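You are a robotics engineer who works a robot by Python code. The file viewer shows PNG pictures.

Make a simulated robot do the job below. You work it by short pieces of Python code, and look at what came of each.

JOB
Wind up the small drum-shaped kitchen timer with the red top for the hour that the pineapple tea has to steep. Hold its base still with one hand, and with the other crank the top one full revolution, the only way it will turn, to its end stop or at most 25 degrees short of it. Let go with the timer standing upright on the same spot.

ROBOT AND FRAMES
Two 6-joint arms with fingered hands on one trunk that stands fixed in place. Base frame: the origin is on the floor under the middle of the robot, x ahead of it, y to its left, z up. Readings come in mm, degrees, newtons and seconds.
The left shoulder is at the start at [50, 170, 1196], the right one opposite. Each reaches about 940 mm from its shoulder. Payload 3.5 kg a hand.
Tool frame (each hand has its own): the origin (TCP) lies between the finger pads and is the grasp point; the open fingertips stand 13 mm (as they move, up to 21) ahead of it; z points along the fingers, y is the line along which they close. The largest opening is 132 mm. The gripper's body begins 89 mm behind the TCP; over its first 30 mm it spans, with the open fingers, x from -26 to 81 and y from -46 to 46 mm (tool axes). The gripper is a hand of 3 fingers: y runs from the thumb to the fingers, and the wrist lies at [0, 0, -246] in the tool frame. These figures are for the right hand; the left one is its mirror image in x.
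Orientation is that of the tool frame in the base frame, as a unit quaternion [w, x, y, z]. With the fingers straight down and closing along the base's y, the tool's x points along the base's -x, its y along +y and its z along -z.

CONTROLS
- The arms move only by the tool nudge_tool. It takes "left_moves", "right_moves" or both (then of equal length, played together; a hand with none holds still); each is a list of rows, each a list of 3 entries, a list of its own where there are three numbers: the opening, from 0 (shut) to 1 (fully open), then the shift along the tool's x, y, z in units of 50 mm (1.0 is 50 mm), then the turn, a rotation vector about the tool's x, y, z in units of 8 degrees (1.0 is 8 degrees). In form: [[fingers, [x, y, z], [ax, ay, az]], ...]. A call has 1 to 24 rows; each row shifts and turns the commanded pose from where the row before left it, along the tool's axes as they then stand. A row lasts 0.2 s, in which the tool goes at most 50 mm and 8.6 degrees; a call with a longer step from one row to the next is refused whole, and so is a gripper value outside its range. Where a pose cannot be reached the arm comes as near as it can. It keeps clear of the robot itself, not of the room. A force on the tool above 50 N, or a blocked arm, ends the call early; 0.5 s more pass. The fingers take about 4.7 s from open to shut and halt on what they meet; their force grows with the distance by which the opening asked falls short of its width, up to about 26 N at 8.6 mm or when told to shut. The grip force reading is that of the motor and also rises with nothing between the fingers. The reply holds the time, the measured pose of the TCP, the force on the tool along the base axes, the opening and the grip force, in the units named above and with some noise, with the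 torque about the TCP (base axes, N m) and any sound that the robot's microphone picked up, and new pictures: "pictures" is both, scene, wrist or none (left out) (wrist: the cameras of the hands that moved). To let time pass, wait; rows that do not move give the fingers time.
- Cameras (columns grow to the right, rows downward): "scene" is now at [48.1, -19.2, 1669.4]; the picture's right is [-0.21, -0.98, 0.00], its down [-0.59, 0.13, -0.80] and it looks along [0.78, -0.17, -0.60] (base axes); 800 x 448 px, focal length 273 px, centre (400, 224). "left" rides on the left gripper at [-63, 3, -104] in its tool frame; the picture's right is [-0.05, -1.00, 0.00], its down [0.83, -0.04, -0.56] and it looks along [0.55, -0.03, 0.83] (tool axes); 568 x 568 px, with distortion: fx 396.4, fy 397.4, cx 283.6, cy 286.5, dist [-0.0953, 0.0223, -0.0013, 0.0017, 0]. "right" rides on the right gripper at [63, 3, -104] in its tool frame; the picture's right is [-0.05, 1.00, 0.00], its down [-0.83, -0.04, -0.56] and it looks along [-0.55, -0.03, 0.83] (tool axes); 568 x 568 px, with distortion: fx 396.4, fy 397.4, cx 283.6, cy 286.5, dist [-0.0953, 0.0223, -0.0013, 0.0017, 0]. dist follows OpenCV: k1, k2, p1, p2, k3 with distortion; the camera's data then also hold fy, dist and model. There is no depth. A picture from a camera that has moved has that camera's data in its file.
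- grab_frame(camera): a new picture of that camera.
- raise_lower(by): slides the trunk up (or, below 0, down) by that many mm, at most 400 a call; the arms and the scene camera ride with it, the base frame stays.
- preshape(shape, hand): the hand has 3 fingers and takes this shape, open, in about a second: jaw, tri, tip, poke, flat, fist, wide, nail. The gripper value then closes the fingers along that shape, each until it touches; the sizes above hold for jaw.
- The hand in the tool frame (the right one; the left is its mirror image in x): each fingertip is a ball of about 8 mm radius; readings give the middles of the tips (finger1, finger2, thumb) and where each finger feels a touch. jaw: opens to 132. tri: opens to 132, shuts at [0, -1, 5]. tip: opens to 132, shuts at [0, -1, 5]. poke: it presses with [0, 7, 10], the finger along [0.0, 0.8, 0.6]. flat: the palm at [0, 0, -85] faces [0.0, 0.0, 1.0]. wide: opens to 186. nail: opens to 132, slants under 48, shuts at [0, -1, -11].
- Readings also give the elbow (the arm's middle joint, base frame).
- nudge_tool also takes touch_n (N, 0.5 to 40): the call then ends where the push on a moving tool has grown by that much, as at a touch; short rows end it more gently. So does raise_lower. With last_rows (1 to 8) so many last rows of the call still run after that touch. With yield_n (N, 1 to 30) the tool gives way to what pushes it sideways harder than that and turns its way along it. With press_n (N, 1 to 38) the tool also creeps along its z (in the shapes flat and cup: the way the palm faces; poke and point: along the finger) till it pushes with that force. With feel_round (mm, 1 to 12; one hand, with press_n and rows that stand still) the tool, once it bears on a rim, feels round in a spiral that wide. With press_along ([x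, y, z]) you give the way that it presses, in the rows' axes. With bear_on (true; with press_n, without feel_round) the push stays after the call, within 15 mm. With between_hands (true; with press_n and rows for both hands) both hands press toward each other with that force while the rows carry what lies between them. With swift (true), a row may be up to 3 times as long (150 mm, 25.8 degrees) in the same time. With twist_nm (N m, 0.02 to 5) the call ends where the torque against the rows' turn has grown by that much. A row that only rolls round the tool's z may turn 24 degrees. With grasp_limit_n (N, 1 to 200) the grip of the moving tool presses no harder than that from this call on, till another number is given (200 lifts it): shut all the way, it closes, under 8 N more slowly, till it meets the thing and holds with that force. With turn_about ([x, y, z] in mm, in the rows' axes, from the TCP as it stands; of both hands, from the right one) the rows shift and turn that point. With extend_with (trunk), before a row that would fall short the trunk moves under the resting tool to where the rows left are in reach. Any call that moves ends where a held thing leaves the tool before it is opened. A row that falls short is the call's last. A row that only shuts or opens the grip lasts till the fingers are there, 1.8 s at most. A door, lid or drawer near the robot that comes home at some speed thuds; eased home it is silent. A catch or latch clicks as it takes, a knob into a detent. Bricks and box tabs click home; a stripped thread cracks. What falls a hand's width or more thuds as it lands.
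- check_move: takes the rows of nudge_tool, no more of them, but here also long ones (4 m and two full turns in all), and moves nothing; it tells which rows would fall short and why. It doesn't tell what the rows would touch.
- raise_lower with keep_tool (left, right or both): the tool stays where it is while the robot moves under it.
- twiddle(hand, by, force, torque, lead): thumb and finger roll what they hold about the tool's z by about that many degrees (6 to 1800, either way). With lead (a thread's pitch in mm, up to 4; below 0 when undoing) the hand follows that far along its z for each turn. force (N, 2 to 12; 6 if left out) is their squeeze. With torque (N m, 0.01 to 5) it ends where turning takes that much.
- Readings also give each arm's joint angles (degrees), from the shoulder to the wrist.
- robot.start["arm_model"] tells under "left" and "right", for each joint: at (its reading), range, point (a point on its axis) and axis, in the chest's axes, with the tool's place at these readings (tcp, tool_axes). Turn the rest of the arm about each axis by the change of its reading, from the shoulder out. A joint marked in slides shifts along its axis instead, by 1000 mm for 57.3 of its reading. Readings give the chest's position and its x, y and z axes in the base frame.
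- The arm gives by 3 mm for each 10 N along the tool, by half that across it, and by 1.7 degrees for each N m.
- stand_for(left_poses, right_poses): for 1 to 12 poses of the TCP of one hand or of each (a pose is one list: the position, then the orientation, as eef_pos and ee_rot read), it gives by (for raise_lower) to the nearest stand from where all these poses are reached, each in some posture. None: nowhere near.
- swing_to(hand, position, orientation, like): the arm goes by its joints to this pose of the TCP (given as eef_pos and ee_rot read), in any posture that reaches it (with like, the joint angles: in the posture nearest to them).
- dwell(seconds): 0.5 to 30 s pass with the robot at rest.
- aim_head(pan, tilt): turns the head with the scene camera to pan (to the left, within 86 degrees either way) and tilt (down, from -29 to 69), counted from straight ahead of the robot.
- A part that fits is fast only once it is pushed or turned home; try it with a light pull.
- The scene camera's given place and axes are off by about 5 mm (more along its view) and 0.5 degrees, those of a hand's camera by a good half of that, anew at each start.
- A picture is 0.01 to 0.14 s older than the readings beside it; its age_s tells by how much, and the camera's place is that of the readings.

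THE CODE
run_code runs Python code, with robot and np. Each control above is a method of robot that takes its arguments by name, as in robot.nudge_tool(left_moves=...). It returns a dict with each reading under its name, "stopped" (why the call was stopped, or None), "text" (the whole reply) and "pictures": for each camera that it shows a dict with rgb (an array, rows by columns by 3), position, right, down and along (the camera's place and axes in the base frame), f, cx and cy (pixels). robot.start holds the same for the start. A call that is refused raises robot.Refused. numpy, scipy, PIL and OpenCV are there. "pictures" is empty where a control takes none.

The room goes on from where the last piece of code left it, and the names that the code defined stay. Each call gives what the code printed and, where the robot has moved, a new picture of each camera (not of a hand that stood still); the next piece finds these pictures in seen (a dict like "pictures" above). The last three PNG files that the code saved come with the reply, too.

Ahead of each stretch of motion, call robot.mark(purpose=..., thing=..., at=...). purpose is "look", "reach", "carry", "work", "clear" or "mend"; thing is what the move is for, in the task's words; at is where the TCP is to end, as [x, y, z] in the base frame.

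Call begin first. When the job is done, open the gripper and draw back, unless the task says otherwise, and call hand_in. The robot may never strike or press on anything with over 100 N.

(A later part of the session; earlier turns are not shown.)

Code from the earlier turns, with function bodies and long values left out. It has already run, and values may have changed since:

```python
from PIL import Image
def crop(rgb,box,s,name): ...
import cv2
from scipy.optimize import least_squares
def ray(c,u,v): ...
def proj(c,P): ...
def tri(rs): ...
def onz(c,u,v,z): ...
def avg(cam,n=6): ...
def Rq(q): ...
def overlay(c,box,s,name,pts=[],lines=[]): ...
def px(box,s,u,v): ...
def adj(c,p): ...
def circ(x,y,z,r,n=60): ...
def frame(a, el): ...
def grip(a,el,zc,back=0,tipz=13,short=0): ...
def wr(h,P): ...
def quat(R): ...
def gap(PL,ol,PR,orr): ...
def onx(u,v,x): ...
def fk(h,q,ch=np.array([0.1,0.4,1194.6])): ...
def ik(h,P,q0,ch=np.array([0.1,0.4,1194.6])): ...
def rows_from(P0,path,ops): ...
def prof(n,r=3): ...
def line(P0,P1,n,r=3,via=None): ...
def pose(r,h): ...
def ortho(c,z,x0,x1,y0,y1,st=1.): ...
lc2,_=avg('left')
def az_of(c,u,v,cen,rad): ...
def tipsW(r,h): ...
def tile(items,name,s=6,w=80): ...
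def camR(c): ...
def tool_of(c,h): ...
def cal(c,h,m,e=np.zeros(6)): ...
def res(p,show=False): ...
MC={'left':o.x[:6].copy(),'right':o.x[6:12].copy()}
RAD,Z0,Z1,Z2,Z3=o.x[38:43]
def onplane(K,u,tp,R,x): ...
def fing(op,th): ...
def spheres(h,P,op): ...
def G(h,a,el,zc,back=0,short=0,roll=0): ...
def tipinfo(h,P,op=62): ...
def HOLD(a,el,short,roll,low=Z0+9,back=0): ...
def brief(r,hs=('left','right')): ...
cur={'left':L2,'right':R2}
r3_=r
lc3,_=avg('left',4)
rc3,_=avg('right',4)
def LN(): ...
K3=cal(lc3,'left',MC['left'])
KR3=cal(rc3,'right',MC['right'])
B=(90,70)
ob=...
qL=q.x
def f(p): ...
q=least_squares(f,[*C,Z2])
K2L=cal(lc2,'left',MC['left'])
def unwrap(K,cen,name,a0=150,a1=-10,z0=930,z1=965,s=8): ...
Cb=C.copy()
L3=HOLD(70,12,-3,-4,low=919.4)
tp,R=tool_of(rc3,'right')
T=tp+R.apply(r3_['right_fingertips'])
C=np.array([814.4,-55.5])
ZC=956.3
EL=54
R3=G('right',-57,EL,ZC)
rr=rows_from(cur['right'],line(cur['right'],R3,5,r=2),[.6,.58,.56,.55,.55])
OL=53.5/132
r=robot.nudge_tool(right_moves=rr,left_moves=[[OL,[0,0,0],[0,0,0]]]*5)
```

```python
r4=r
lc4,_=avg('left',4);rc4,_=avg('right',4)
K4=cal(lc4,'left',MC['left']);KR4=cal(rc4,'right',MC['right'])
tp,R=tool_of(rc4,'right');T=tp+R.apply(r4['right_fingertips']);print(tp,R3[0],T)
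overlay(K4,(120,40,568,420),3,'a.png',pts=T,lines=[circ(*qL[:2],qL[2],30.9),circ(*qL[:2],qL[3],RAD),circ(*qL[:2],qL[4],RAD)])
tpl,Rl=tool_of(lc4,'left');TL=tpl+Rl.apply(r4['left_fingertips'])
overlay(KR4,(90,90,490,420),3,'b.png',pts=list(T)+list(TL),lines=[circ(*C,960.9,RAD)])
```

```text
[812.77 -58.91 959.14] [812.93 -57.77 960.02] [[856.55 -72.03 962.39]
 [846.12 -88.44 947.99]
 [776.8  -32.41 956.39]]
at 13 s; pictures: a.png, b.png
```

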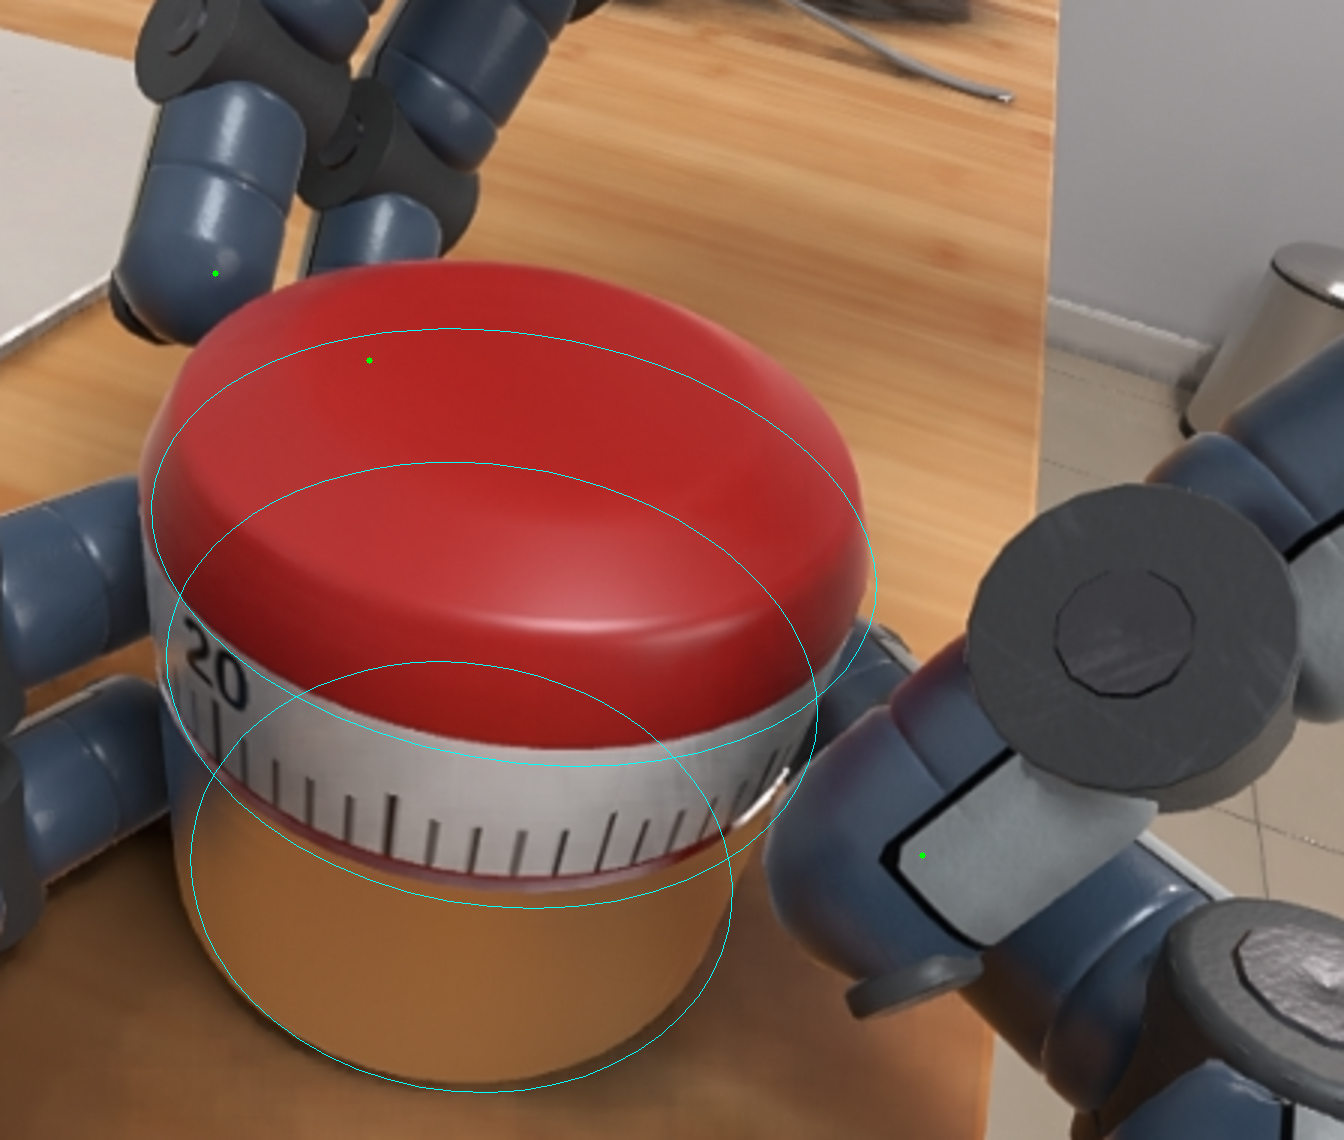

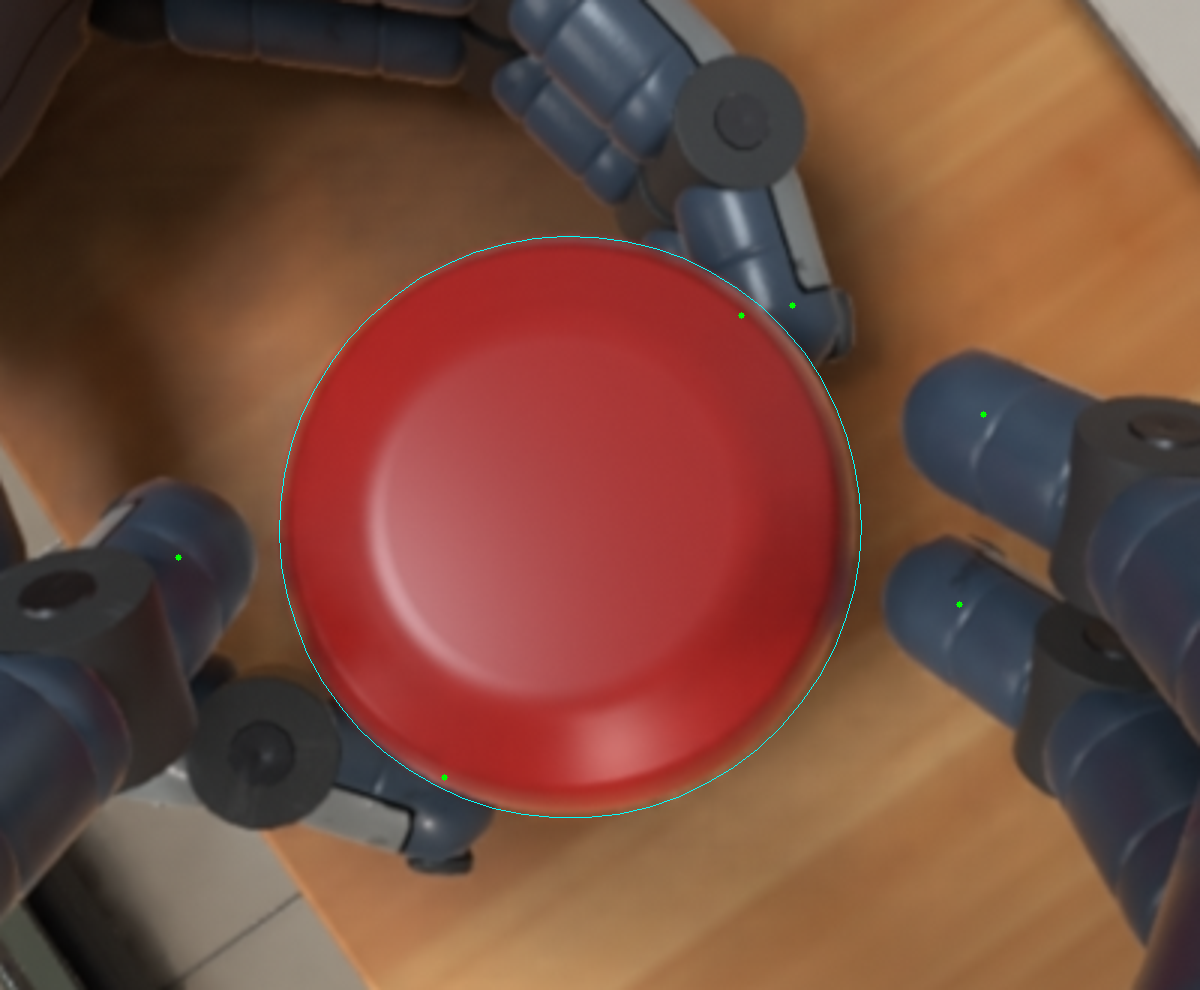

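```python
def arc(a0,a1,n,r=2): return [G('right',a0+(a1-a0)*s,EL,ZC) for s in prof(n,r)]
OL=50.3/132;OC=49/132;OO=71/132;Z3_=[0,0,0]
rr=rows_from(cur['right'],arc(-57,17,13,3),[OC]*13)
print(robot.check_move(right_moves=rr)['text'])
robot.mark(purpose='work',thing='red top of the kitchen timer',at=G('right',17,EL,ZC)[0].tolist())
r=robot.nudge_tool(right_moves=[[OC,Z3_,Z3_]],left_moves=[[OL,Z3_,Z3_]]);brief(r)
lc5,_=avg('left',2)
if r['stopped'] is None and r['right_gripper_force']>8 and np.linalg.norm(r['right_contact_force'])<12:
    r=robot.nudge_tool(right_moves=rr,twist_nm=0.5);brief(r)
    if r['stopped'] is None: cur['right']=G('right',17,EL,ZC)
Image.fromarray(lc5['rgb'].astype('uint8')).save('a.png')
```

```text
every row is in reach
right fingertips at the last pose, as now bent (base frame): [[812.0, -102.0, 963.0], [793.0, -96.0, 949.0], [828.0, -13.0, 956.0]]
t 14.9 stopped None
   left_eef_pos: [815.0, -53.3, 935.6]
   left_ee_rot: [0.502, 0.424, 0.65, -0.382]
   left_contact_force: [0.9, -1.0, 0.1]
   left_mean force: [0.3, -0.38, 0.37]
   left_ft_torque: [0.02, -0.01, -0.01]
   left_opening: 55.2
   left_gripper_force: 15.6
   left_fingertips: [[-12.6, 33.9, 5.6], [12.0, 37.4, 5.5], [-0.1, -37.0, 4.3]]
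   left_touch: [[-11.2, 29.8, 4.1], [11.4, 31.6, 5.4], [0.3, -31.7, 3.3]]
   left_joint angles: [0.3, 81.1, 0.0, 15.6, 80.6, -69.3, -1.0]
   right_eef_pos: [814.2, -59.6, 961.1]
   right_ee_rot: [-0.148, 0.837, 0.452, 0.27]
   right_contact_force: [-1.2, -0.2, -0.3]
   right_mean force: [-0.77, 0.54, 0.12]
   right_ft_torque: [0.02, -0.02, 0.0]
   right_opening: 54.8
   right_gripper_force: 18.8
   right_fingertips: [[11.9, 34.3, 4.8], [-11.8, 34.3, 4.9], [0.1, -36.8, 3.8]]
   right_touch: [[10.7, 30.5, 4.8], [-11.0, 29.2, 5.4], [0.9, -31.2, 4.0]]
   right_joint angles: [0.9, 95.5, 0.0, 15.3, 30.7, -76.6, 30.1]
t 18.2 stopped None
   left_eef_pos: [815.3, -53.9, 935.6]
   left_ee_rot: [0.501, 0.424, 0.651, -0.381]
   left_contact_force: [1.8, -2.3, -0.1]
   left_ft_torque: [0.02, -0.04, -0.05]
   left_opening: 55.8
   left_gripper_force: 15.4
   left_fingertips: [[-12.6, 33.9, 5.6], [12.0, 37.4, 5.5], [-0.1, -37.0, 4.3]]
   left_touch: [[-11.1, 30.3, 3.9], [11.7, 32.8, 4.9], [0.5, -30.8, 3.2]]
   left_joint angles: [0.2, 81.1, 0.0, 15.6, 80.6, -69.4, -1.0]
   right_eef_pos: [811.8, -54.8, 960.7]
   right_ee_rot: [0.049, 0.94, -0.139, 0.308]
   right_contact_force: [-1.0, 3.5, -0.7]
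   right_ft_torque: [0.04, 0.05, 0.04]
   right_opening: 54.9
   right_gripper_force: 17.5
   right_fingertips: [[11.9, 34.3, 4.8], [-11.8, 34.3, 4.9], [0.1, -36.8, 3.8]]
   right_touch: [[11.1, 29.9, 5.4], [-11.5, 28.5, 5.8], [1.7, -30.4, 4.2]]
   right_joint angles: [-14.3, 95.8, 0.0, 12.9, -20.0, -65.2, 124.6]
at 18 s; pictures: scene, right, a.png
```

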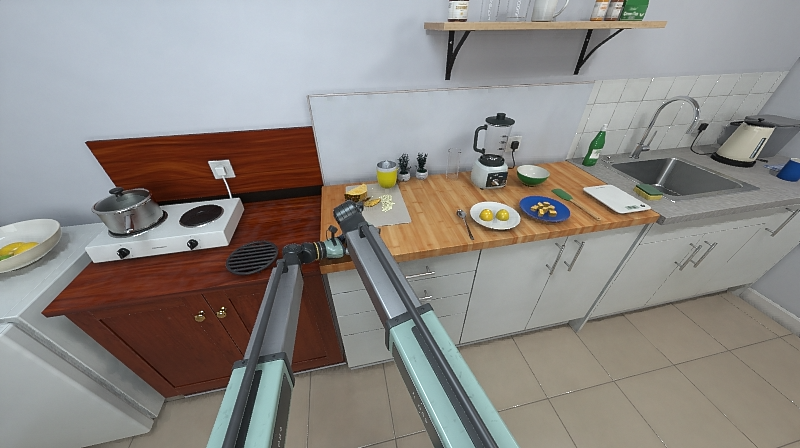

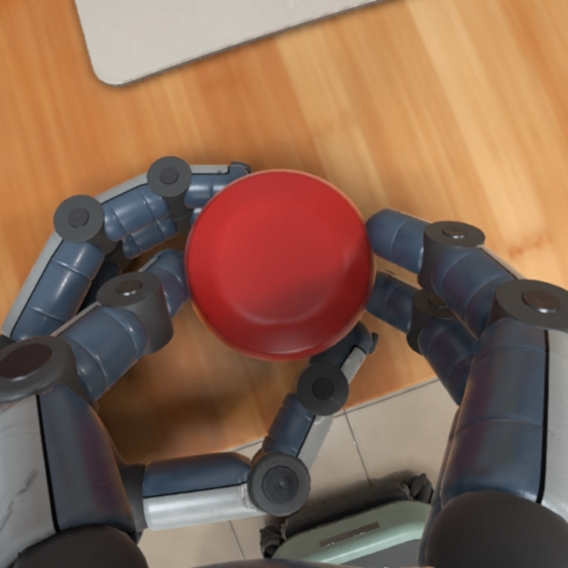

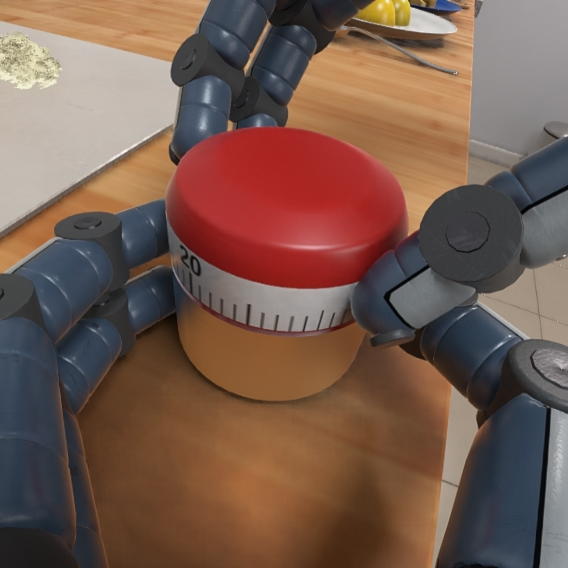

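```python
def dial(name='a.png',raw='b.png'):
    c,_=avg('left',3);K=dict(K4);K['rgb']=c['rgb']
    if raw: Image.fromarray(c['rgb'].astype('uint8')).save(raw)
    return unwrap(K,CD,name)
B=(120,40)
def f(p): return [np.hypot(*(onz(K4,*px(B,3,*u),p[2])[:2]-p[:2]))-RAD for u in [(140,500),(180,603),(260,670),(360,718),(460,742),(570,750),(680,738),(790,700),(868,570)]]
q=least_squares(f,[*C,Z2]);CD=q.x[:2];print(q.x)
K5=dict(K4);K5['rgb']=lc5['rgb'];U0=unwrap(K5,CD,'a.png')
U1=dial();Image.fromarray(np.vstack([U0,U1])).save('a.png')
```

```text
[816.71 -53.6  960.71]
at 18 s; pictures: b.png, a.png
```

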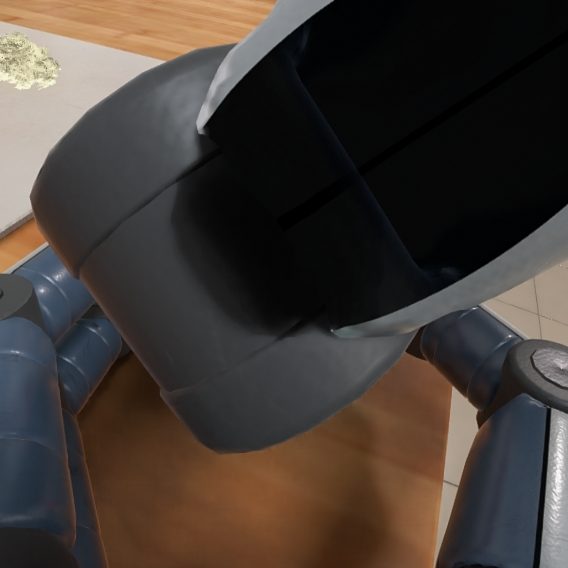

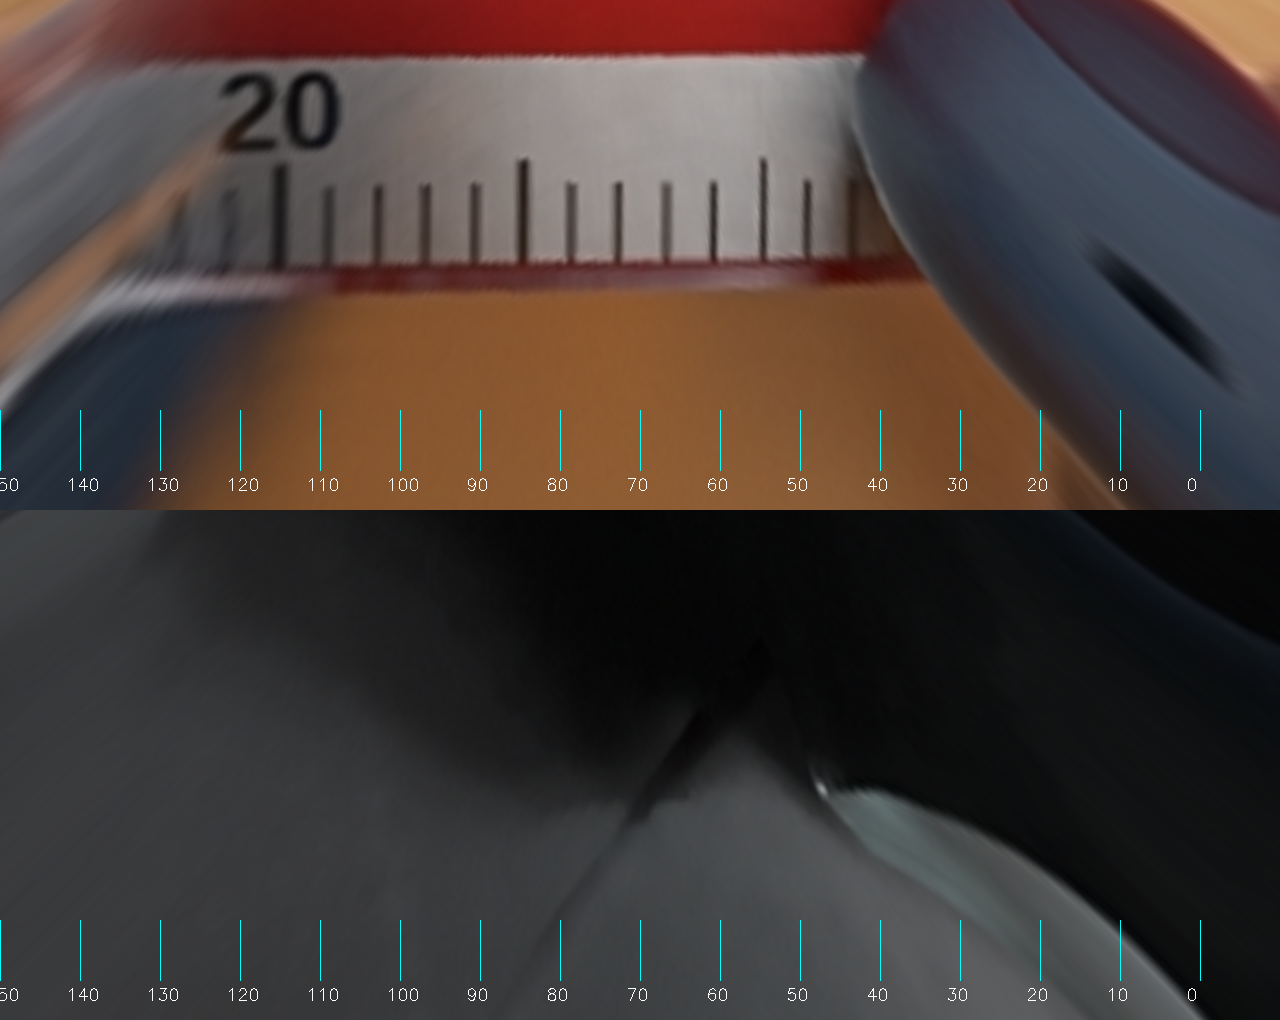

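```python
C=C+np.array([0.46,0.77])
def back(a0,a1,n=11):
    P=arc(a0,a1,n,2)
    rr=[[OO,Z3_,Z3_]]+rows_from(cur['right'],P,[OO]*n)+[[OC,Z3_,Z3_]]
    robot.mark(purpose='reach',thing='red top of the kitchen timer, next grip',at=P[-1][0].tolist())
    r=robot.nudge_tool(right_moves=rr);cur['right']=P[-1];return r
r=back(17,-57);brief(r)
U1=dial(raw=None);Image.fromarray(np.vstack([U0,U1])).save('a.png')
```

```text
t 23.0 stopped None
   left_eef_pos: [815.1, -53.2, 935.6]
   left_ee_rot: [0.501, 0.424, 0.65, -0.382]
   left_contact_force: [0.0, -0.2, -0.3]
   left_ft_torque: [0.02, 0.04, 0.03]
   left_opening: 55.8
   left_gripper_force: 15.9
   left_fingertips: [[-12.6, 33.9, 5.6], [12.0, 37.4, 5.5], [-0.1, -37.0, 4.3]]
   left_touch: [[-11.5, 30.5, 4.0], [11.6, 32.1, 4.9], [0.2, -30.9, 3.7]]
   left_joint angles: [0.3, 81.1, 0.0, 15.6, 80.6, -69.4, -1.0]
   right_eef_pos: [813.3, -58.4, 960.6]
   right_ee_rot: [-0.144, 0.835, 0.456, 0.273]
   right_contact_force: [-2.1, 1.1, 0.0]
   right_ft_torque: [-0.02, -0.04, 0.0]
   right_opening: 54.6
   right_gripper_force: 18.5
   right_fingertips: [[11.9, 34.3, 4.8], [-12.9, 35.6, 4.5], [0.6, -36.4, 3.7]]
   right_touch: [[9.9, 29.3, 6.3], [-11.5, 29.9, 4.9], [-1.6, -30.6, 4.1]]
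   right_joint angles: [0.7, 95.6, 0.0, 15.3, 30.5, -76.3, 29.7]
at 23 s; pictures: scene, right, a.png
```

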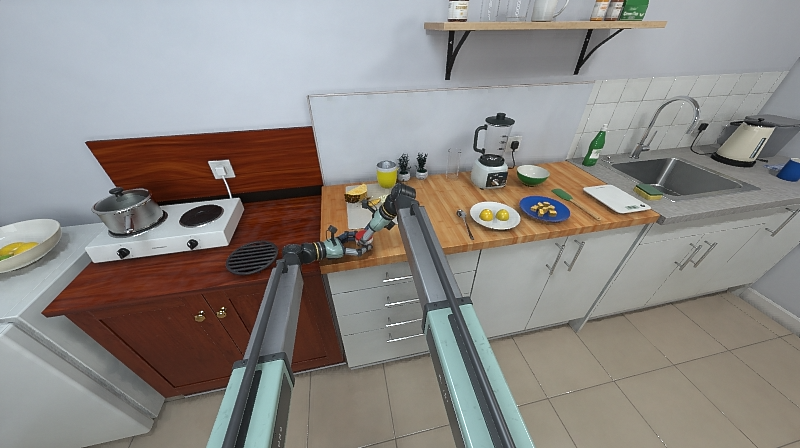

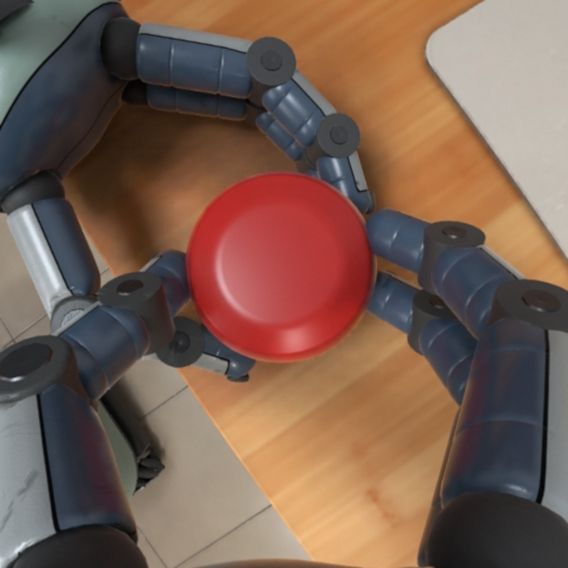

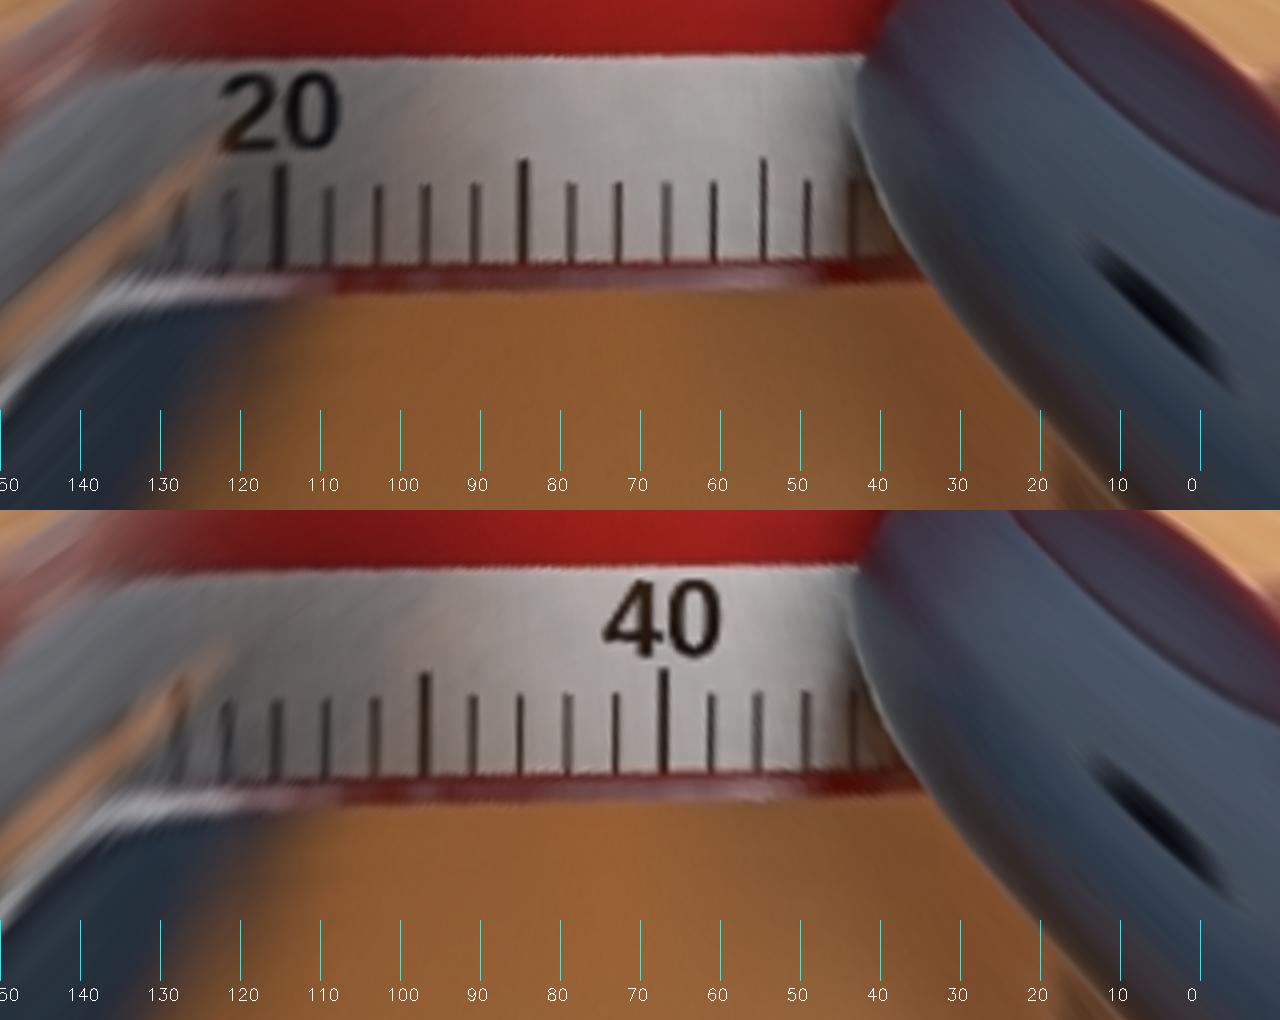

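```python
def stroke(a0,a1,n=12,tw=0.3):
    P=arc(a0,a1,n,2)
    robot.mark(purpose='work',thing='red top of the kitchen timer',at=P[-1][0].tolist())
    r=robot.nudge_tool(right_moves=rows_from(cur['right'],P,[OC]*n),twist_nm=tw)
    if r['stopped'] is None: cur['right']=P[-1]
    return r
def short(r):
    print(r['t'],r['stopped'],*[(k,r[k]) for k in ['right_eef_pos','right_contact_force','right_ft_torque','right_gripper_force','left_contact_force','left_ft_torque','left_gripper_force']],[l for l in r['text'].split('\n') if 'sound' in l or 'heard' in l])
UU=[]
for i in range(2):
    r=stroke(-57,17.5);short(r)
    if r['stopped']: break
    r=back(17.5,-57);short(r)
    UU.append(dial(raw=None))
    if r['stopped']: break
Image.fromarray(np.vstack(UU)).save('a.png')
```

```text
26.0 None ('right_eef_pos', [812.5, -54.5, 959.9]) ('right_contact_force', [-1.8, 1.9, 1.8]) ('right_ft_torque', [-0.08, 0.08, 0.04]) ('right_gripper_force', 17.9) ('left_contact_force', [1.8, -1.5, 0.6]) ('left_ft_torque', [0.04, -0.05, -0.06]) ('left_gripper_force', 16.7) []
30.8 None ('right_eef_pos', [812.8, -58.1, 958.1]) ('right_contact_force', [-1.5, 1.2, 0.4]) ('right_ft_torque', [0.02, 0.02, 0.05]) ('right_gripper_force', 18.2) ('left_contact_force', [0.4, -0.1, 0.5]) ('left_ft_torque', [0.02, -0.01, 0.03]) ('left_gripper_force', 15.5) []
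33.7 None ('right_eef_pos', [812.2, -54.6, 960.5]) ('right_contact_force', [-1.3, 3.4, 0.7]) ('right_ft_torque', [0.01, 0.06, 0.06]) ('right_gripper_force', 17.5) ('left_contact_force', [2.5, -2.5, 1.0]) ('left_ft_torque', [0.05, 0.01, -0.07]) ('left_gripper_force', 16.1) []
38.6 None ('right_eef_pos', [813.2, -58.8, 959.8]) ('right_contact_force', [-0.7, -0.3, -0.1]) ('right_ft_torque', [0.01, 0.01, 0.02]) ('right_gripper_force', 17.5) ('left_contact_force', [0.9, -0.8, 1.1]) ('left_ft_torque', [0.01, 0.02, -0.02]) ('left_gripper_force', 15.9) []
at 39 s; pictures: scene, a.png
```

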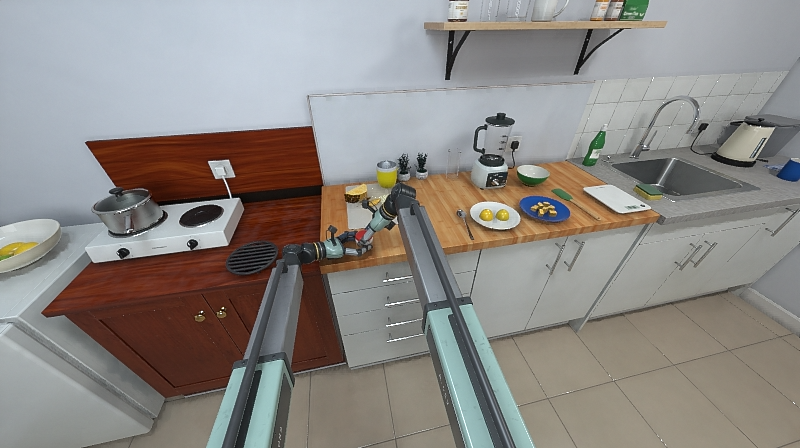

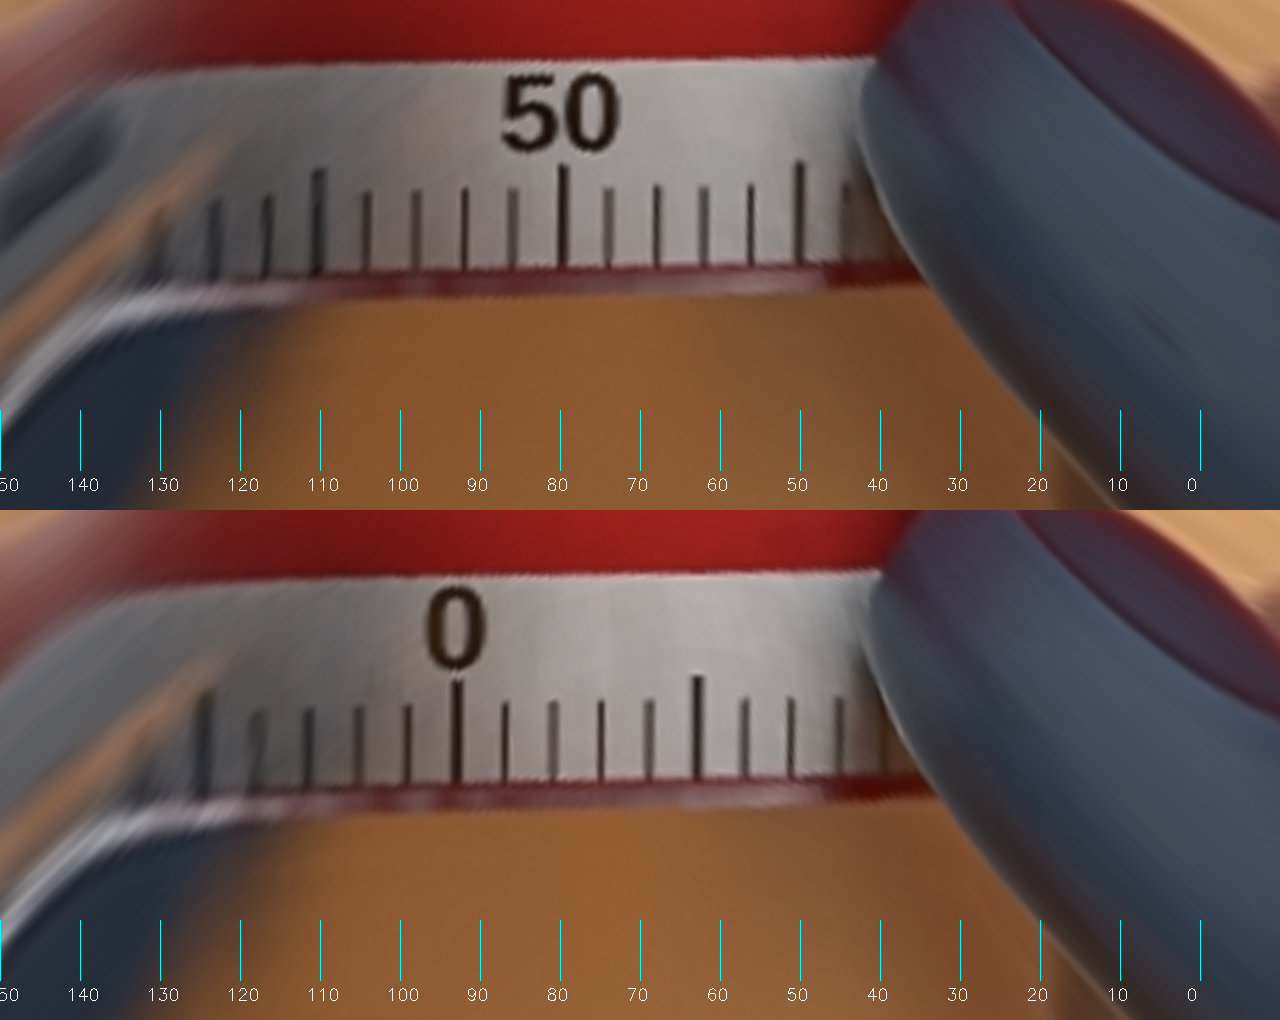

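```python
r=stroke(-57,17.5,tw=0.25);short(r)
if not r['stopped']:
    r=back(17.5,-57);short(r);print(r['left_touch'],r['left_fingertips'])
    dial()
```

```text
41.4 None ('right_eef_pos', [811.4, -55.4, 960.2]) ('right_contact_force', [-3.3, 2.1, 0.1]) ('right_ft_torque', [0.05, 0.04, 0.08]) ('right_gripper_force', 16.3) ('left_contact_force', [2.5, -2.2, 2.3]) ('left_ft_torque', [0.03, -0.01, -0.09]) ('left_gripper_force', 16.7) []
47.2 None ('right_eef_pos', [814.0, -59.7, 959.6]) ('right_contact_force', [-1.3, 0.7, -0.1]) ('right_ft_torque', [0.0, 0.03, -0.03]) ('right_gripper_force', 16.8) ('left_contact_force', [1.3, -0.7, 0.8]) ('left_ft_torque', [-0.01, 0.02, 0.02]) ('left_gripper_force', 16.3) []
[[-10.9, 30.1, 4.0], [12.1, 32.0, 4.1], [-0.1, -30.9, 3.1]] [[-12.6, 33.9, 5.6], [11.6, 37.2, 5.6], [-0.2, -36.1, 4.3]]
at 47 s; pictures: scene, b.png, a.png
```

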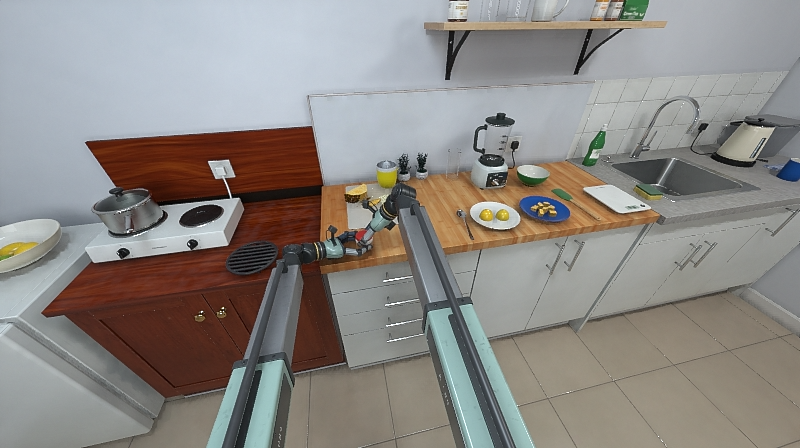

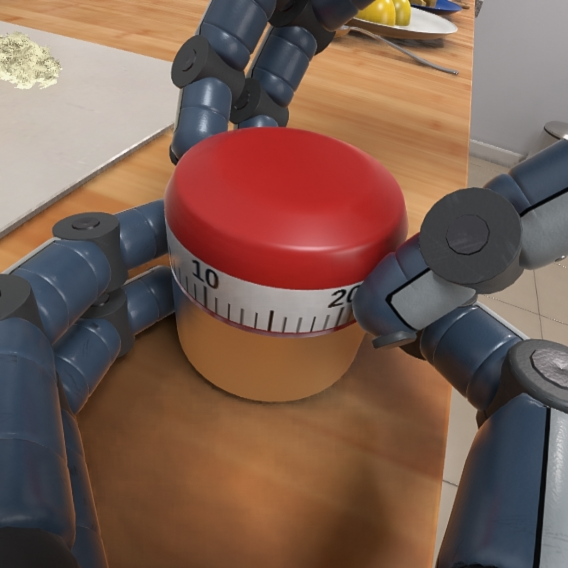

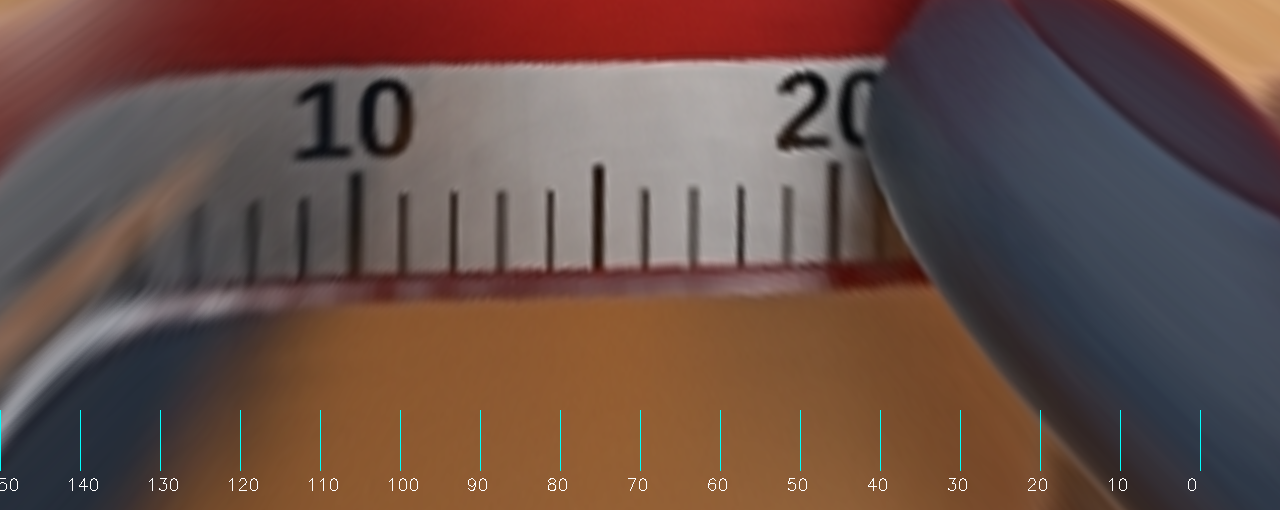

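```python
steps=[3.5]+[6.8]*7+[5,3.5,2.5]+[1.8]*8
AA=-57+np.cumsum(steps);print(AA)
P=[G('right',a,EL,ZC) for a in AA]
robot.mark(purpose='work',thing='red top of the kitchen timer, to its end stop',at=G('right',14,EL,ZC)[0].tolist())
r=robot.nudge_tool(right_moves=rows_from(cur['right'],P,[OC]*len(P)),twist_nm=0.2);brief(r)
zz=pose(r,'right')[1].apply([0,0,-1]);aend=np.degrees(np.arctan2(zz[1],-zz[0]));print('a',aend)
```

```text
[-53.5 -46.7 -39.9 -33.1 -26.3 -19.5 -12.7  -5.9  -0.9   2.6   5.1   6.9
   8.7  10.5  12.3  14.1  15.9  17.7  19.5]
t 52.4 stopped stopped in row 16 (right hand): the torque grew by the amount asked; the commanded pose is now the measured one
   left_eef_pos: [817.4, -54.8, 935.6]
   left_ee_rot: [0.5, 0.427, 0.649, -0.384]
   left_contact_force: [1.6, 0.1, 1.0]
   left_ft_torque: [0.04, 0.01, -0.21]
   left_opening: 55.4
   left_gripper_force: 16.5
   left_fingertips: [[-12.6, 33.9, 5.6], [11.6, 37.2, 5.6], [-0.2, -36.1, 4.3]]
   left_touch: [[-11.1, 30.0, 3.4], [11.8, 31.5, 4.6], [0.8, -29.9, 3.1]]
   left_joint angles: [0.2, 81.2, 0.0, 15.7, 80.5, -69.7, -1.0]
   right_eef_pos: [813.2, -56.4, 958.6]
   right_ee_rot: [0.025, 0.948, -0.076, 0.308]
   right_contact_force: [-0.5, 2.1, 0.6]
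   right_ft_torque: [0.01, 0.04, 0.17]
   right_opening: 54.3
   right_gripper_force: 15.8
   right_fingertips: [[12.1, 34.8, 4.7], [-11.7, 33.0, 4.7], [-0.5, -37.6, 4.1]]
   right_touch: [[11.2, 29.0, 5.3], [-9.7, 27.6, 6.3], [0.6, -31.1, 3.7]]
   right_joint angles: [-12.5, 95.9, 0.0, 12.4, -14.1, -62.6, 114.4]
   stopped in row 16 (right hand): the torque grew by the amount asked; the commanded pose is now the measured one
a 9.223988073380653
at 52 s; pictures: scene, right
```

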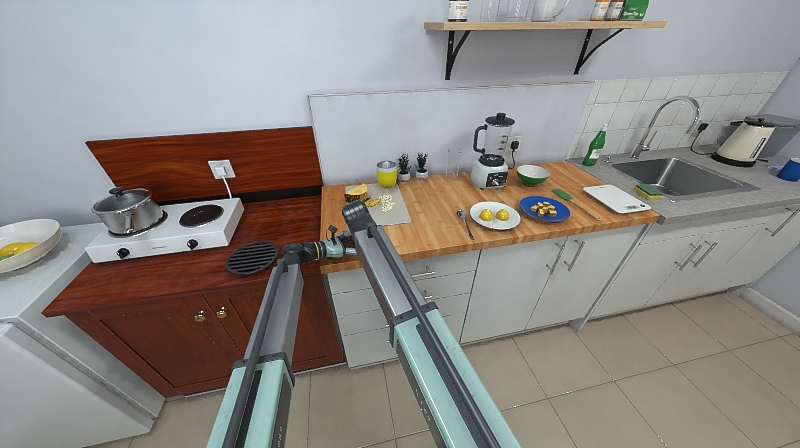

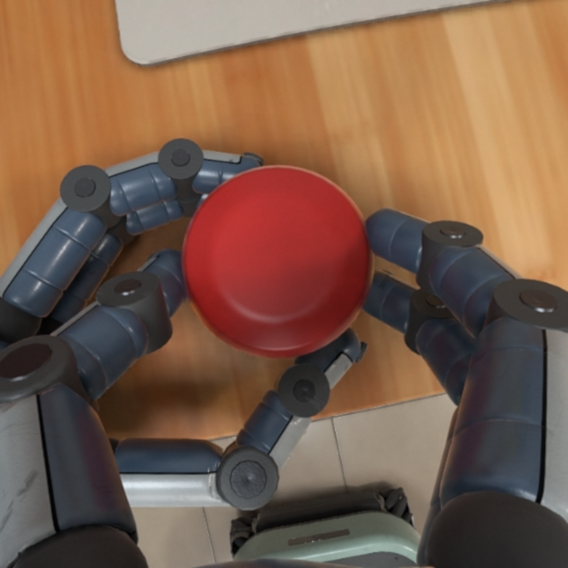

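```python
cur['right']=G('right',aend,EL,ZC)
P=[G('right',aend-30*min(1,1.3*s),EL,ZC,back=150*s) for s in prof(9,3)]
gs=[gap(cur['left'],58,p,76)[0] for p in P];print(gs)
assert min(gs)>2
robot.mark(purpose='clear',thing='red top of the kitchen timer',at=P[-1][0].tolist())
r=robot.nudge_tool(right_moves=[[OO,Z3_,Z3_]]+rows_from(cur['right'],P,[OO]*5+[.58,.62,.66,.7]));brief(r)
U5=dial();Image.fromarray(np.vstack([U0,U5])).save('a.png')
```

```text
[np.float64(3.5), np.float64(0.9), np.float64(11.0), np.float64(21.8), np.float64(33.6), np.float64(52.5), np.float64(70.8), np.float64(82.3), np.float64(88.3)]
Traceback (most recent call last):
  File "code30", line 5, in <module>
    assert min(gs)>2
           ^^^^^^^^^
AssertionError
at 52 s; pictures: none, as the robot has not moved
```

```python
sw=[4,11,18,24,28,30,31,31,31];bk=[0,3,12,32,60,92,122,142,150]
P=[G('right',aend-a,EL,ZC,back=b) for a,b in zip(sw,bk)]
ts=np.linspace(0,9,37)
gs=[float(gap(cur['left'],58,G('right',aend-np.interp(t,range(10),[0]+sw),EL,ZC,back=np.interp(t,range(10),[0]+bk)),71)[0]) for t in ts];print(gs)
print('earlier back swings',min(gap(cur['left'],58,G('right',a,EL,ZC),71)[0] for a in range(-57,18,2)))
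assert min(gs)>2
robot.mark(purpose='clear',thing='red top of the kitchen timer',at=P[-1][0].tolist())
r=robot.nudge_tool(right_moves=[[OO,Z3_,Z3_]]+rows_from(cur['right'],P,[OO]*5+[.58,.62,.66,.7]));brief(r)
U5=dial();Image.fromarray(np.vstack([U0,U5])).save('a.png')
```

```text
[6.3, 6.2, 6.2, 6.2, 6.2, 6.3, 6.6, 7.2, 8.0, 9.0, 10.5, 12.0, 13.5, 15.4, 18.1, 21.1, 24.0, 26.8, 29.6, 32.1, 34.6, 36.7, 39.5, 43.2, 47.7, 52.2, 57.2, 62.6, 68.4, 72.1, 76.0, 80.0, 84.0, 85.7, 87.3, 89.0, 90.7]
earlier back swings 5.8
t 55.5 stopped None
   left_eef_pos: [817.1, -54.7, 935.4]
   left_ee_rot: [0.501, 0.424, 0.651, -0.381]
   left_contact_force: [0.9, -0.1, -0.9]
   left_ft_torque: [0.01, 0.0, -0.01]
   left_opening: 55.4
   left_gripper_force: 15.6
   left_fingertips: [[-12.6, 33.9, 5.6], [11.6, 37.2, 5.6], [0.1, -36.0, 4.2]]
   left_touch: [[-10.6, 28.9, 3.9], [11.8, 32.5, 4.7], [0.1, -31.8, 3.4]]
   left_joint angles: [0.2, 81.1, 0.0, 15.6, 80.6, -69.3, -1.0]
   right_eef_pos: [728.3, -90.6, 1081.3]
   right_ee_rot: [-0.057, 0.934, 0.178, 0.304]
   right_contact_force: [-1.1, 0.0, -0.4]
   right_ft_torque: [0.02, 0.01, 0.02]
   right_opening: 89.7
   right_gripper_force: 0.0
   right_fingertips: [[12.4, 53.0, 6.1], [-12.6, 53.7, 5.2], [0.1, -54.7, 3.9]]
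   right_joint angles: [-2.8, 109.0, 0.0, 8.9, 11.1, -74.6, 71.8]
at 55 s; pictures: scene, right, b.png, a.png
```

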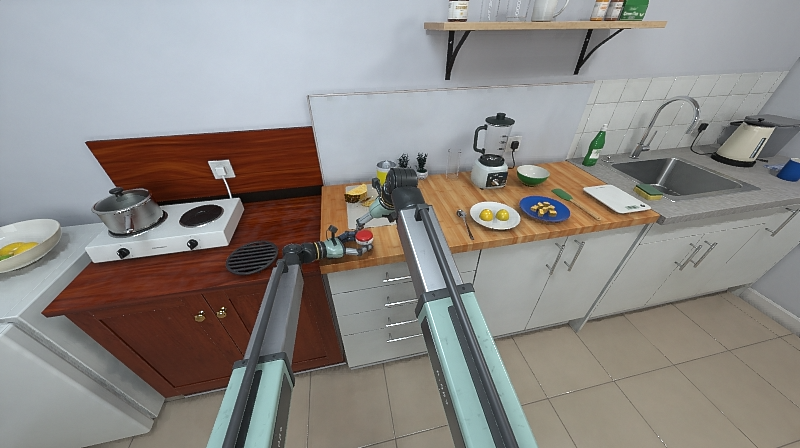

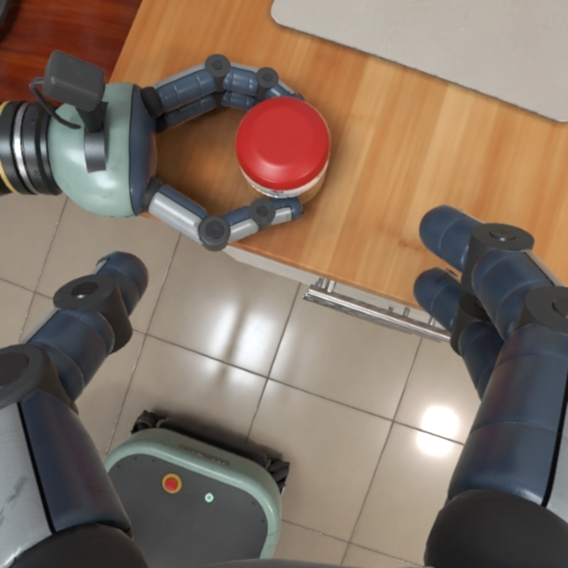

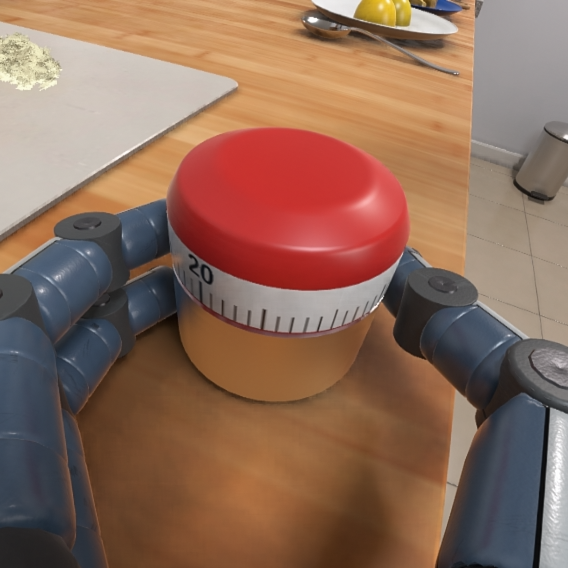

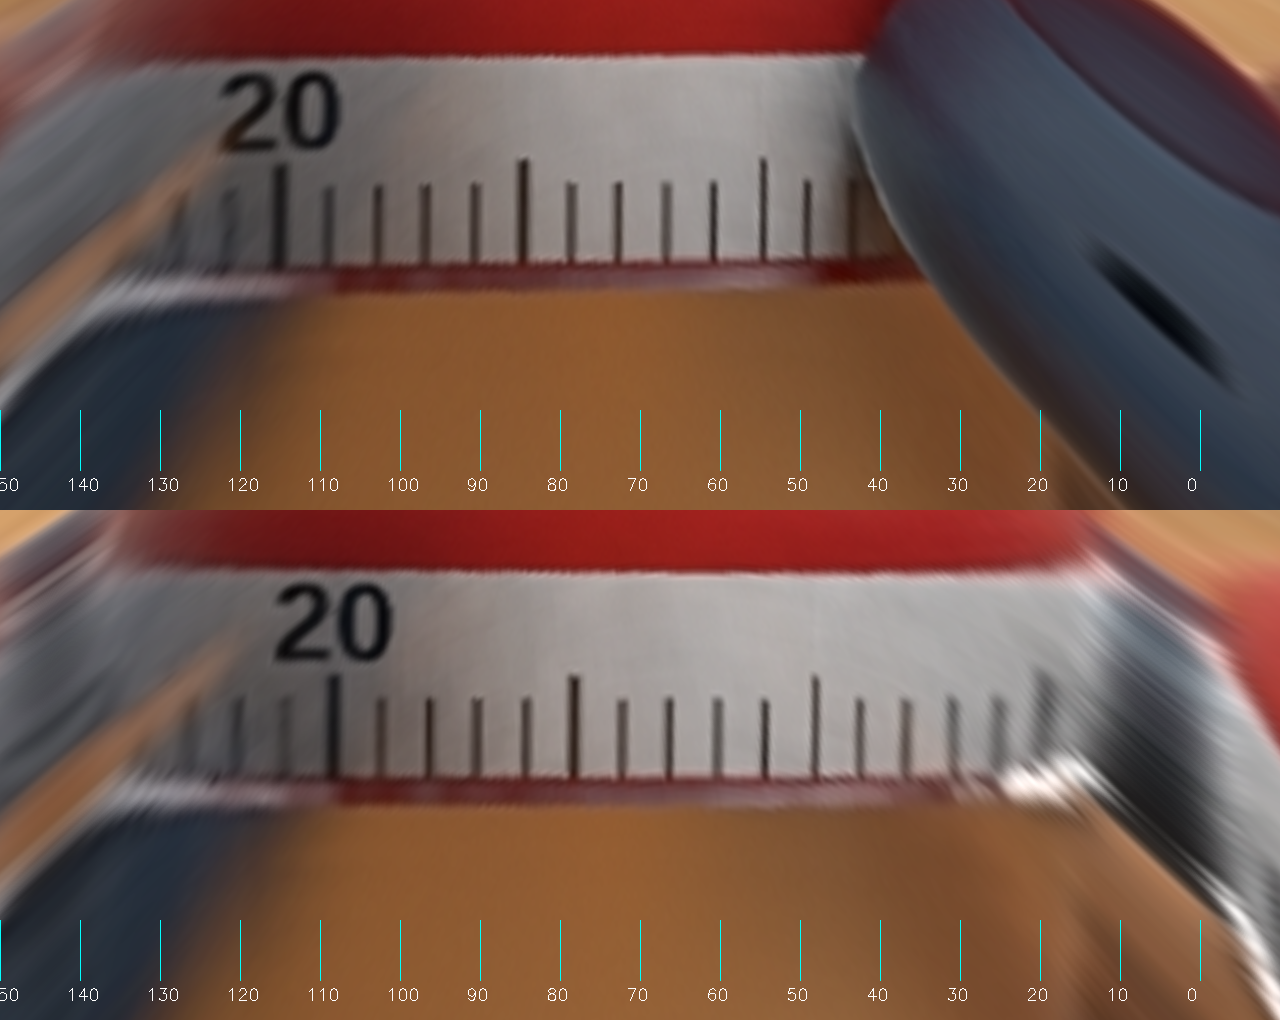

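```python
p0,Rl=cur['left']
Pe=(p0+Rl.apply([0,0,-125])+np.array([-15,0,45]),Rl)
P=line(cur['left'],Pe,8,via=p0+Rl.apply([0,0,-75]))
robot.mark(purpose='clear',thing='base of the kitchen timer',at=Pe[0].tolist())
ol=[.65,.7,.75,.8,.85,.9,.95,1.]
r=robot.nudge_tool(left_moves=[[.6,Z3_,Z3_]]+rows_from(cur['left'],P,ol),right_moves=[[.9,Z3_,Z3_]]+[[1.,Z3_,Z3_]]*8);brief(r)
lc6,_=avg('left',3);rc6,_=avg('right',3);sc6,_=avg('scene',3)
C=Cb
overlay(cal(lc6,'left',MC['left']),(160,40,380,260),4,'a.png',lines=LN())
overlay(cal(rc6,'right',MC['right']),(190,50,380,240),4,'b.png',lines=LN())
crop(sc6['rgb'],(220,130,560,320),4,'c.png')
```

```text
t 58.4 stopped None
   left_eef_pos: [761.1, 60.6, 1007.8]
   left_ee_rot: [0.501, 0.424, 0.651, -0.381]
   left_contact_force: [0.1, -1.1, 0.3]
   left_ft_torque: [0.0, 0.0, 0.02]
   left_opening: 131.8
   left_gripper_force: 0.1
   left_fingertips: [[-11.9, 73.9, 5.1], [12.6, 74.1, 4.9], [-0.3, -75.1, 3.2]]
   left_joint angles: [10.5, 86.9, 0.0, 12.7, 78.4, -80.5, 3.0]
   right_eef_pos: [728.4, -90.8, 1083.4]
   right_ee_rot: [-0.057, 0.934, 0.178, 0.304]
   right_contact_force: [-0.6, -0.3, -0.1]
   right_ft_torque: [0.04, 0.0, 0.0]
   right_opening: 131.8
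   right_gripper_force: 0.0
   right_fingertips: [[11.8, 74.0, 5.3], [-12.6, 74.3, 5.5], [0.2, -76.3, 4.3]]
   right_joint angles: [-2.8, 109.0, 0.0, 8.9, 11.2, -74.7, 71.7]
at 58 s; pictures: scene, right, left, a.png, b.png, c.png
```

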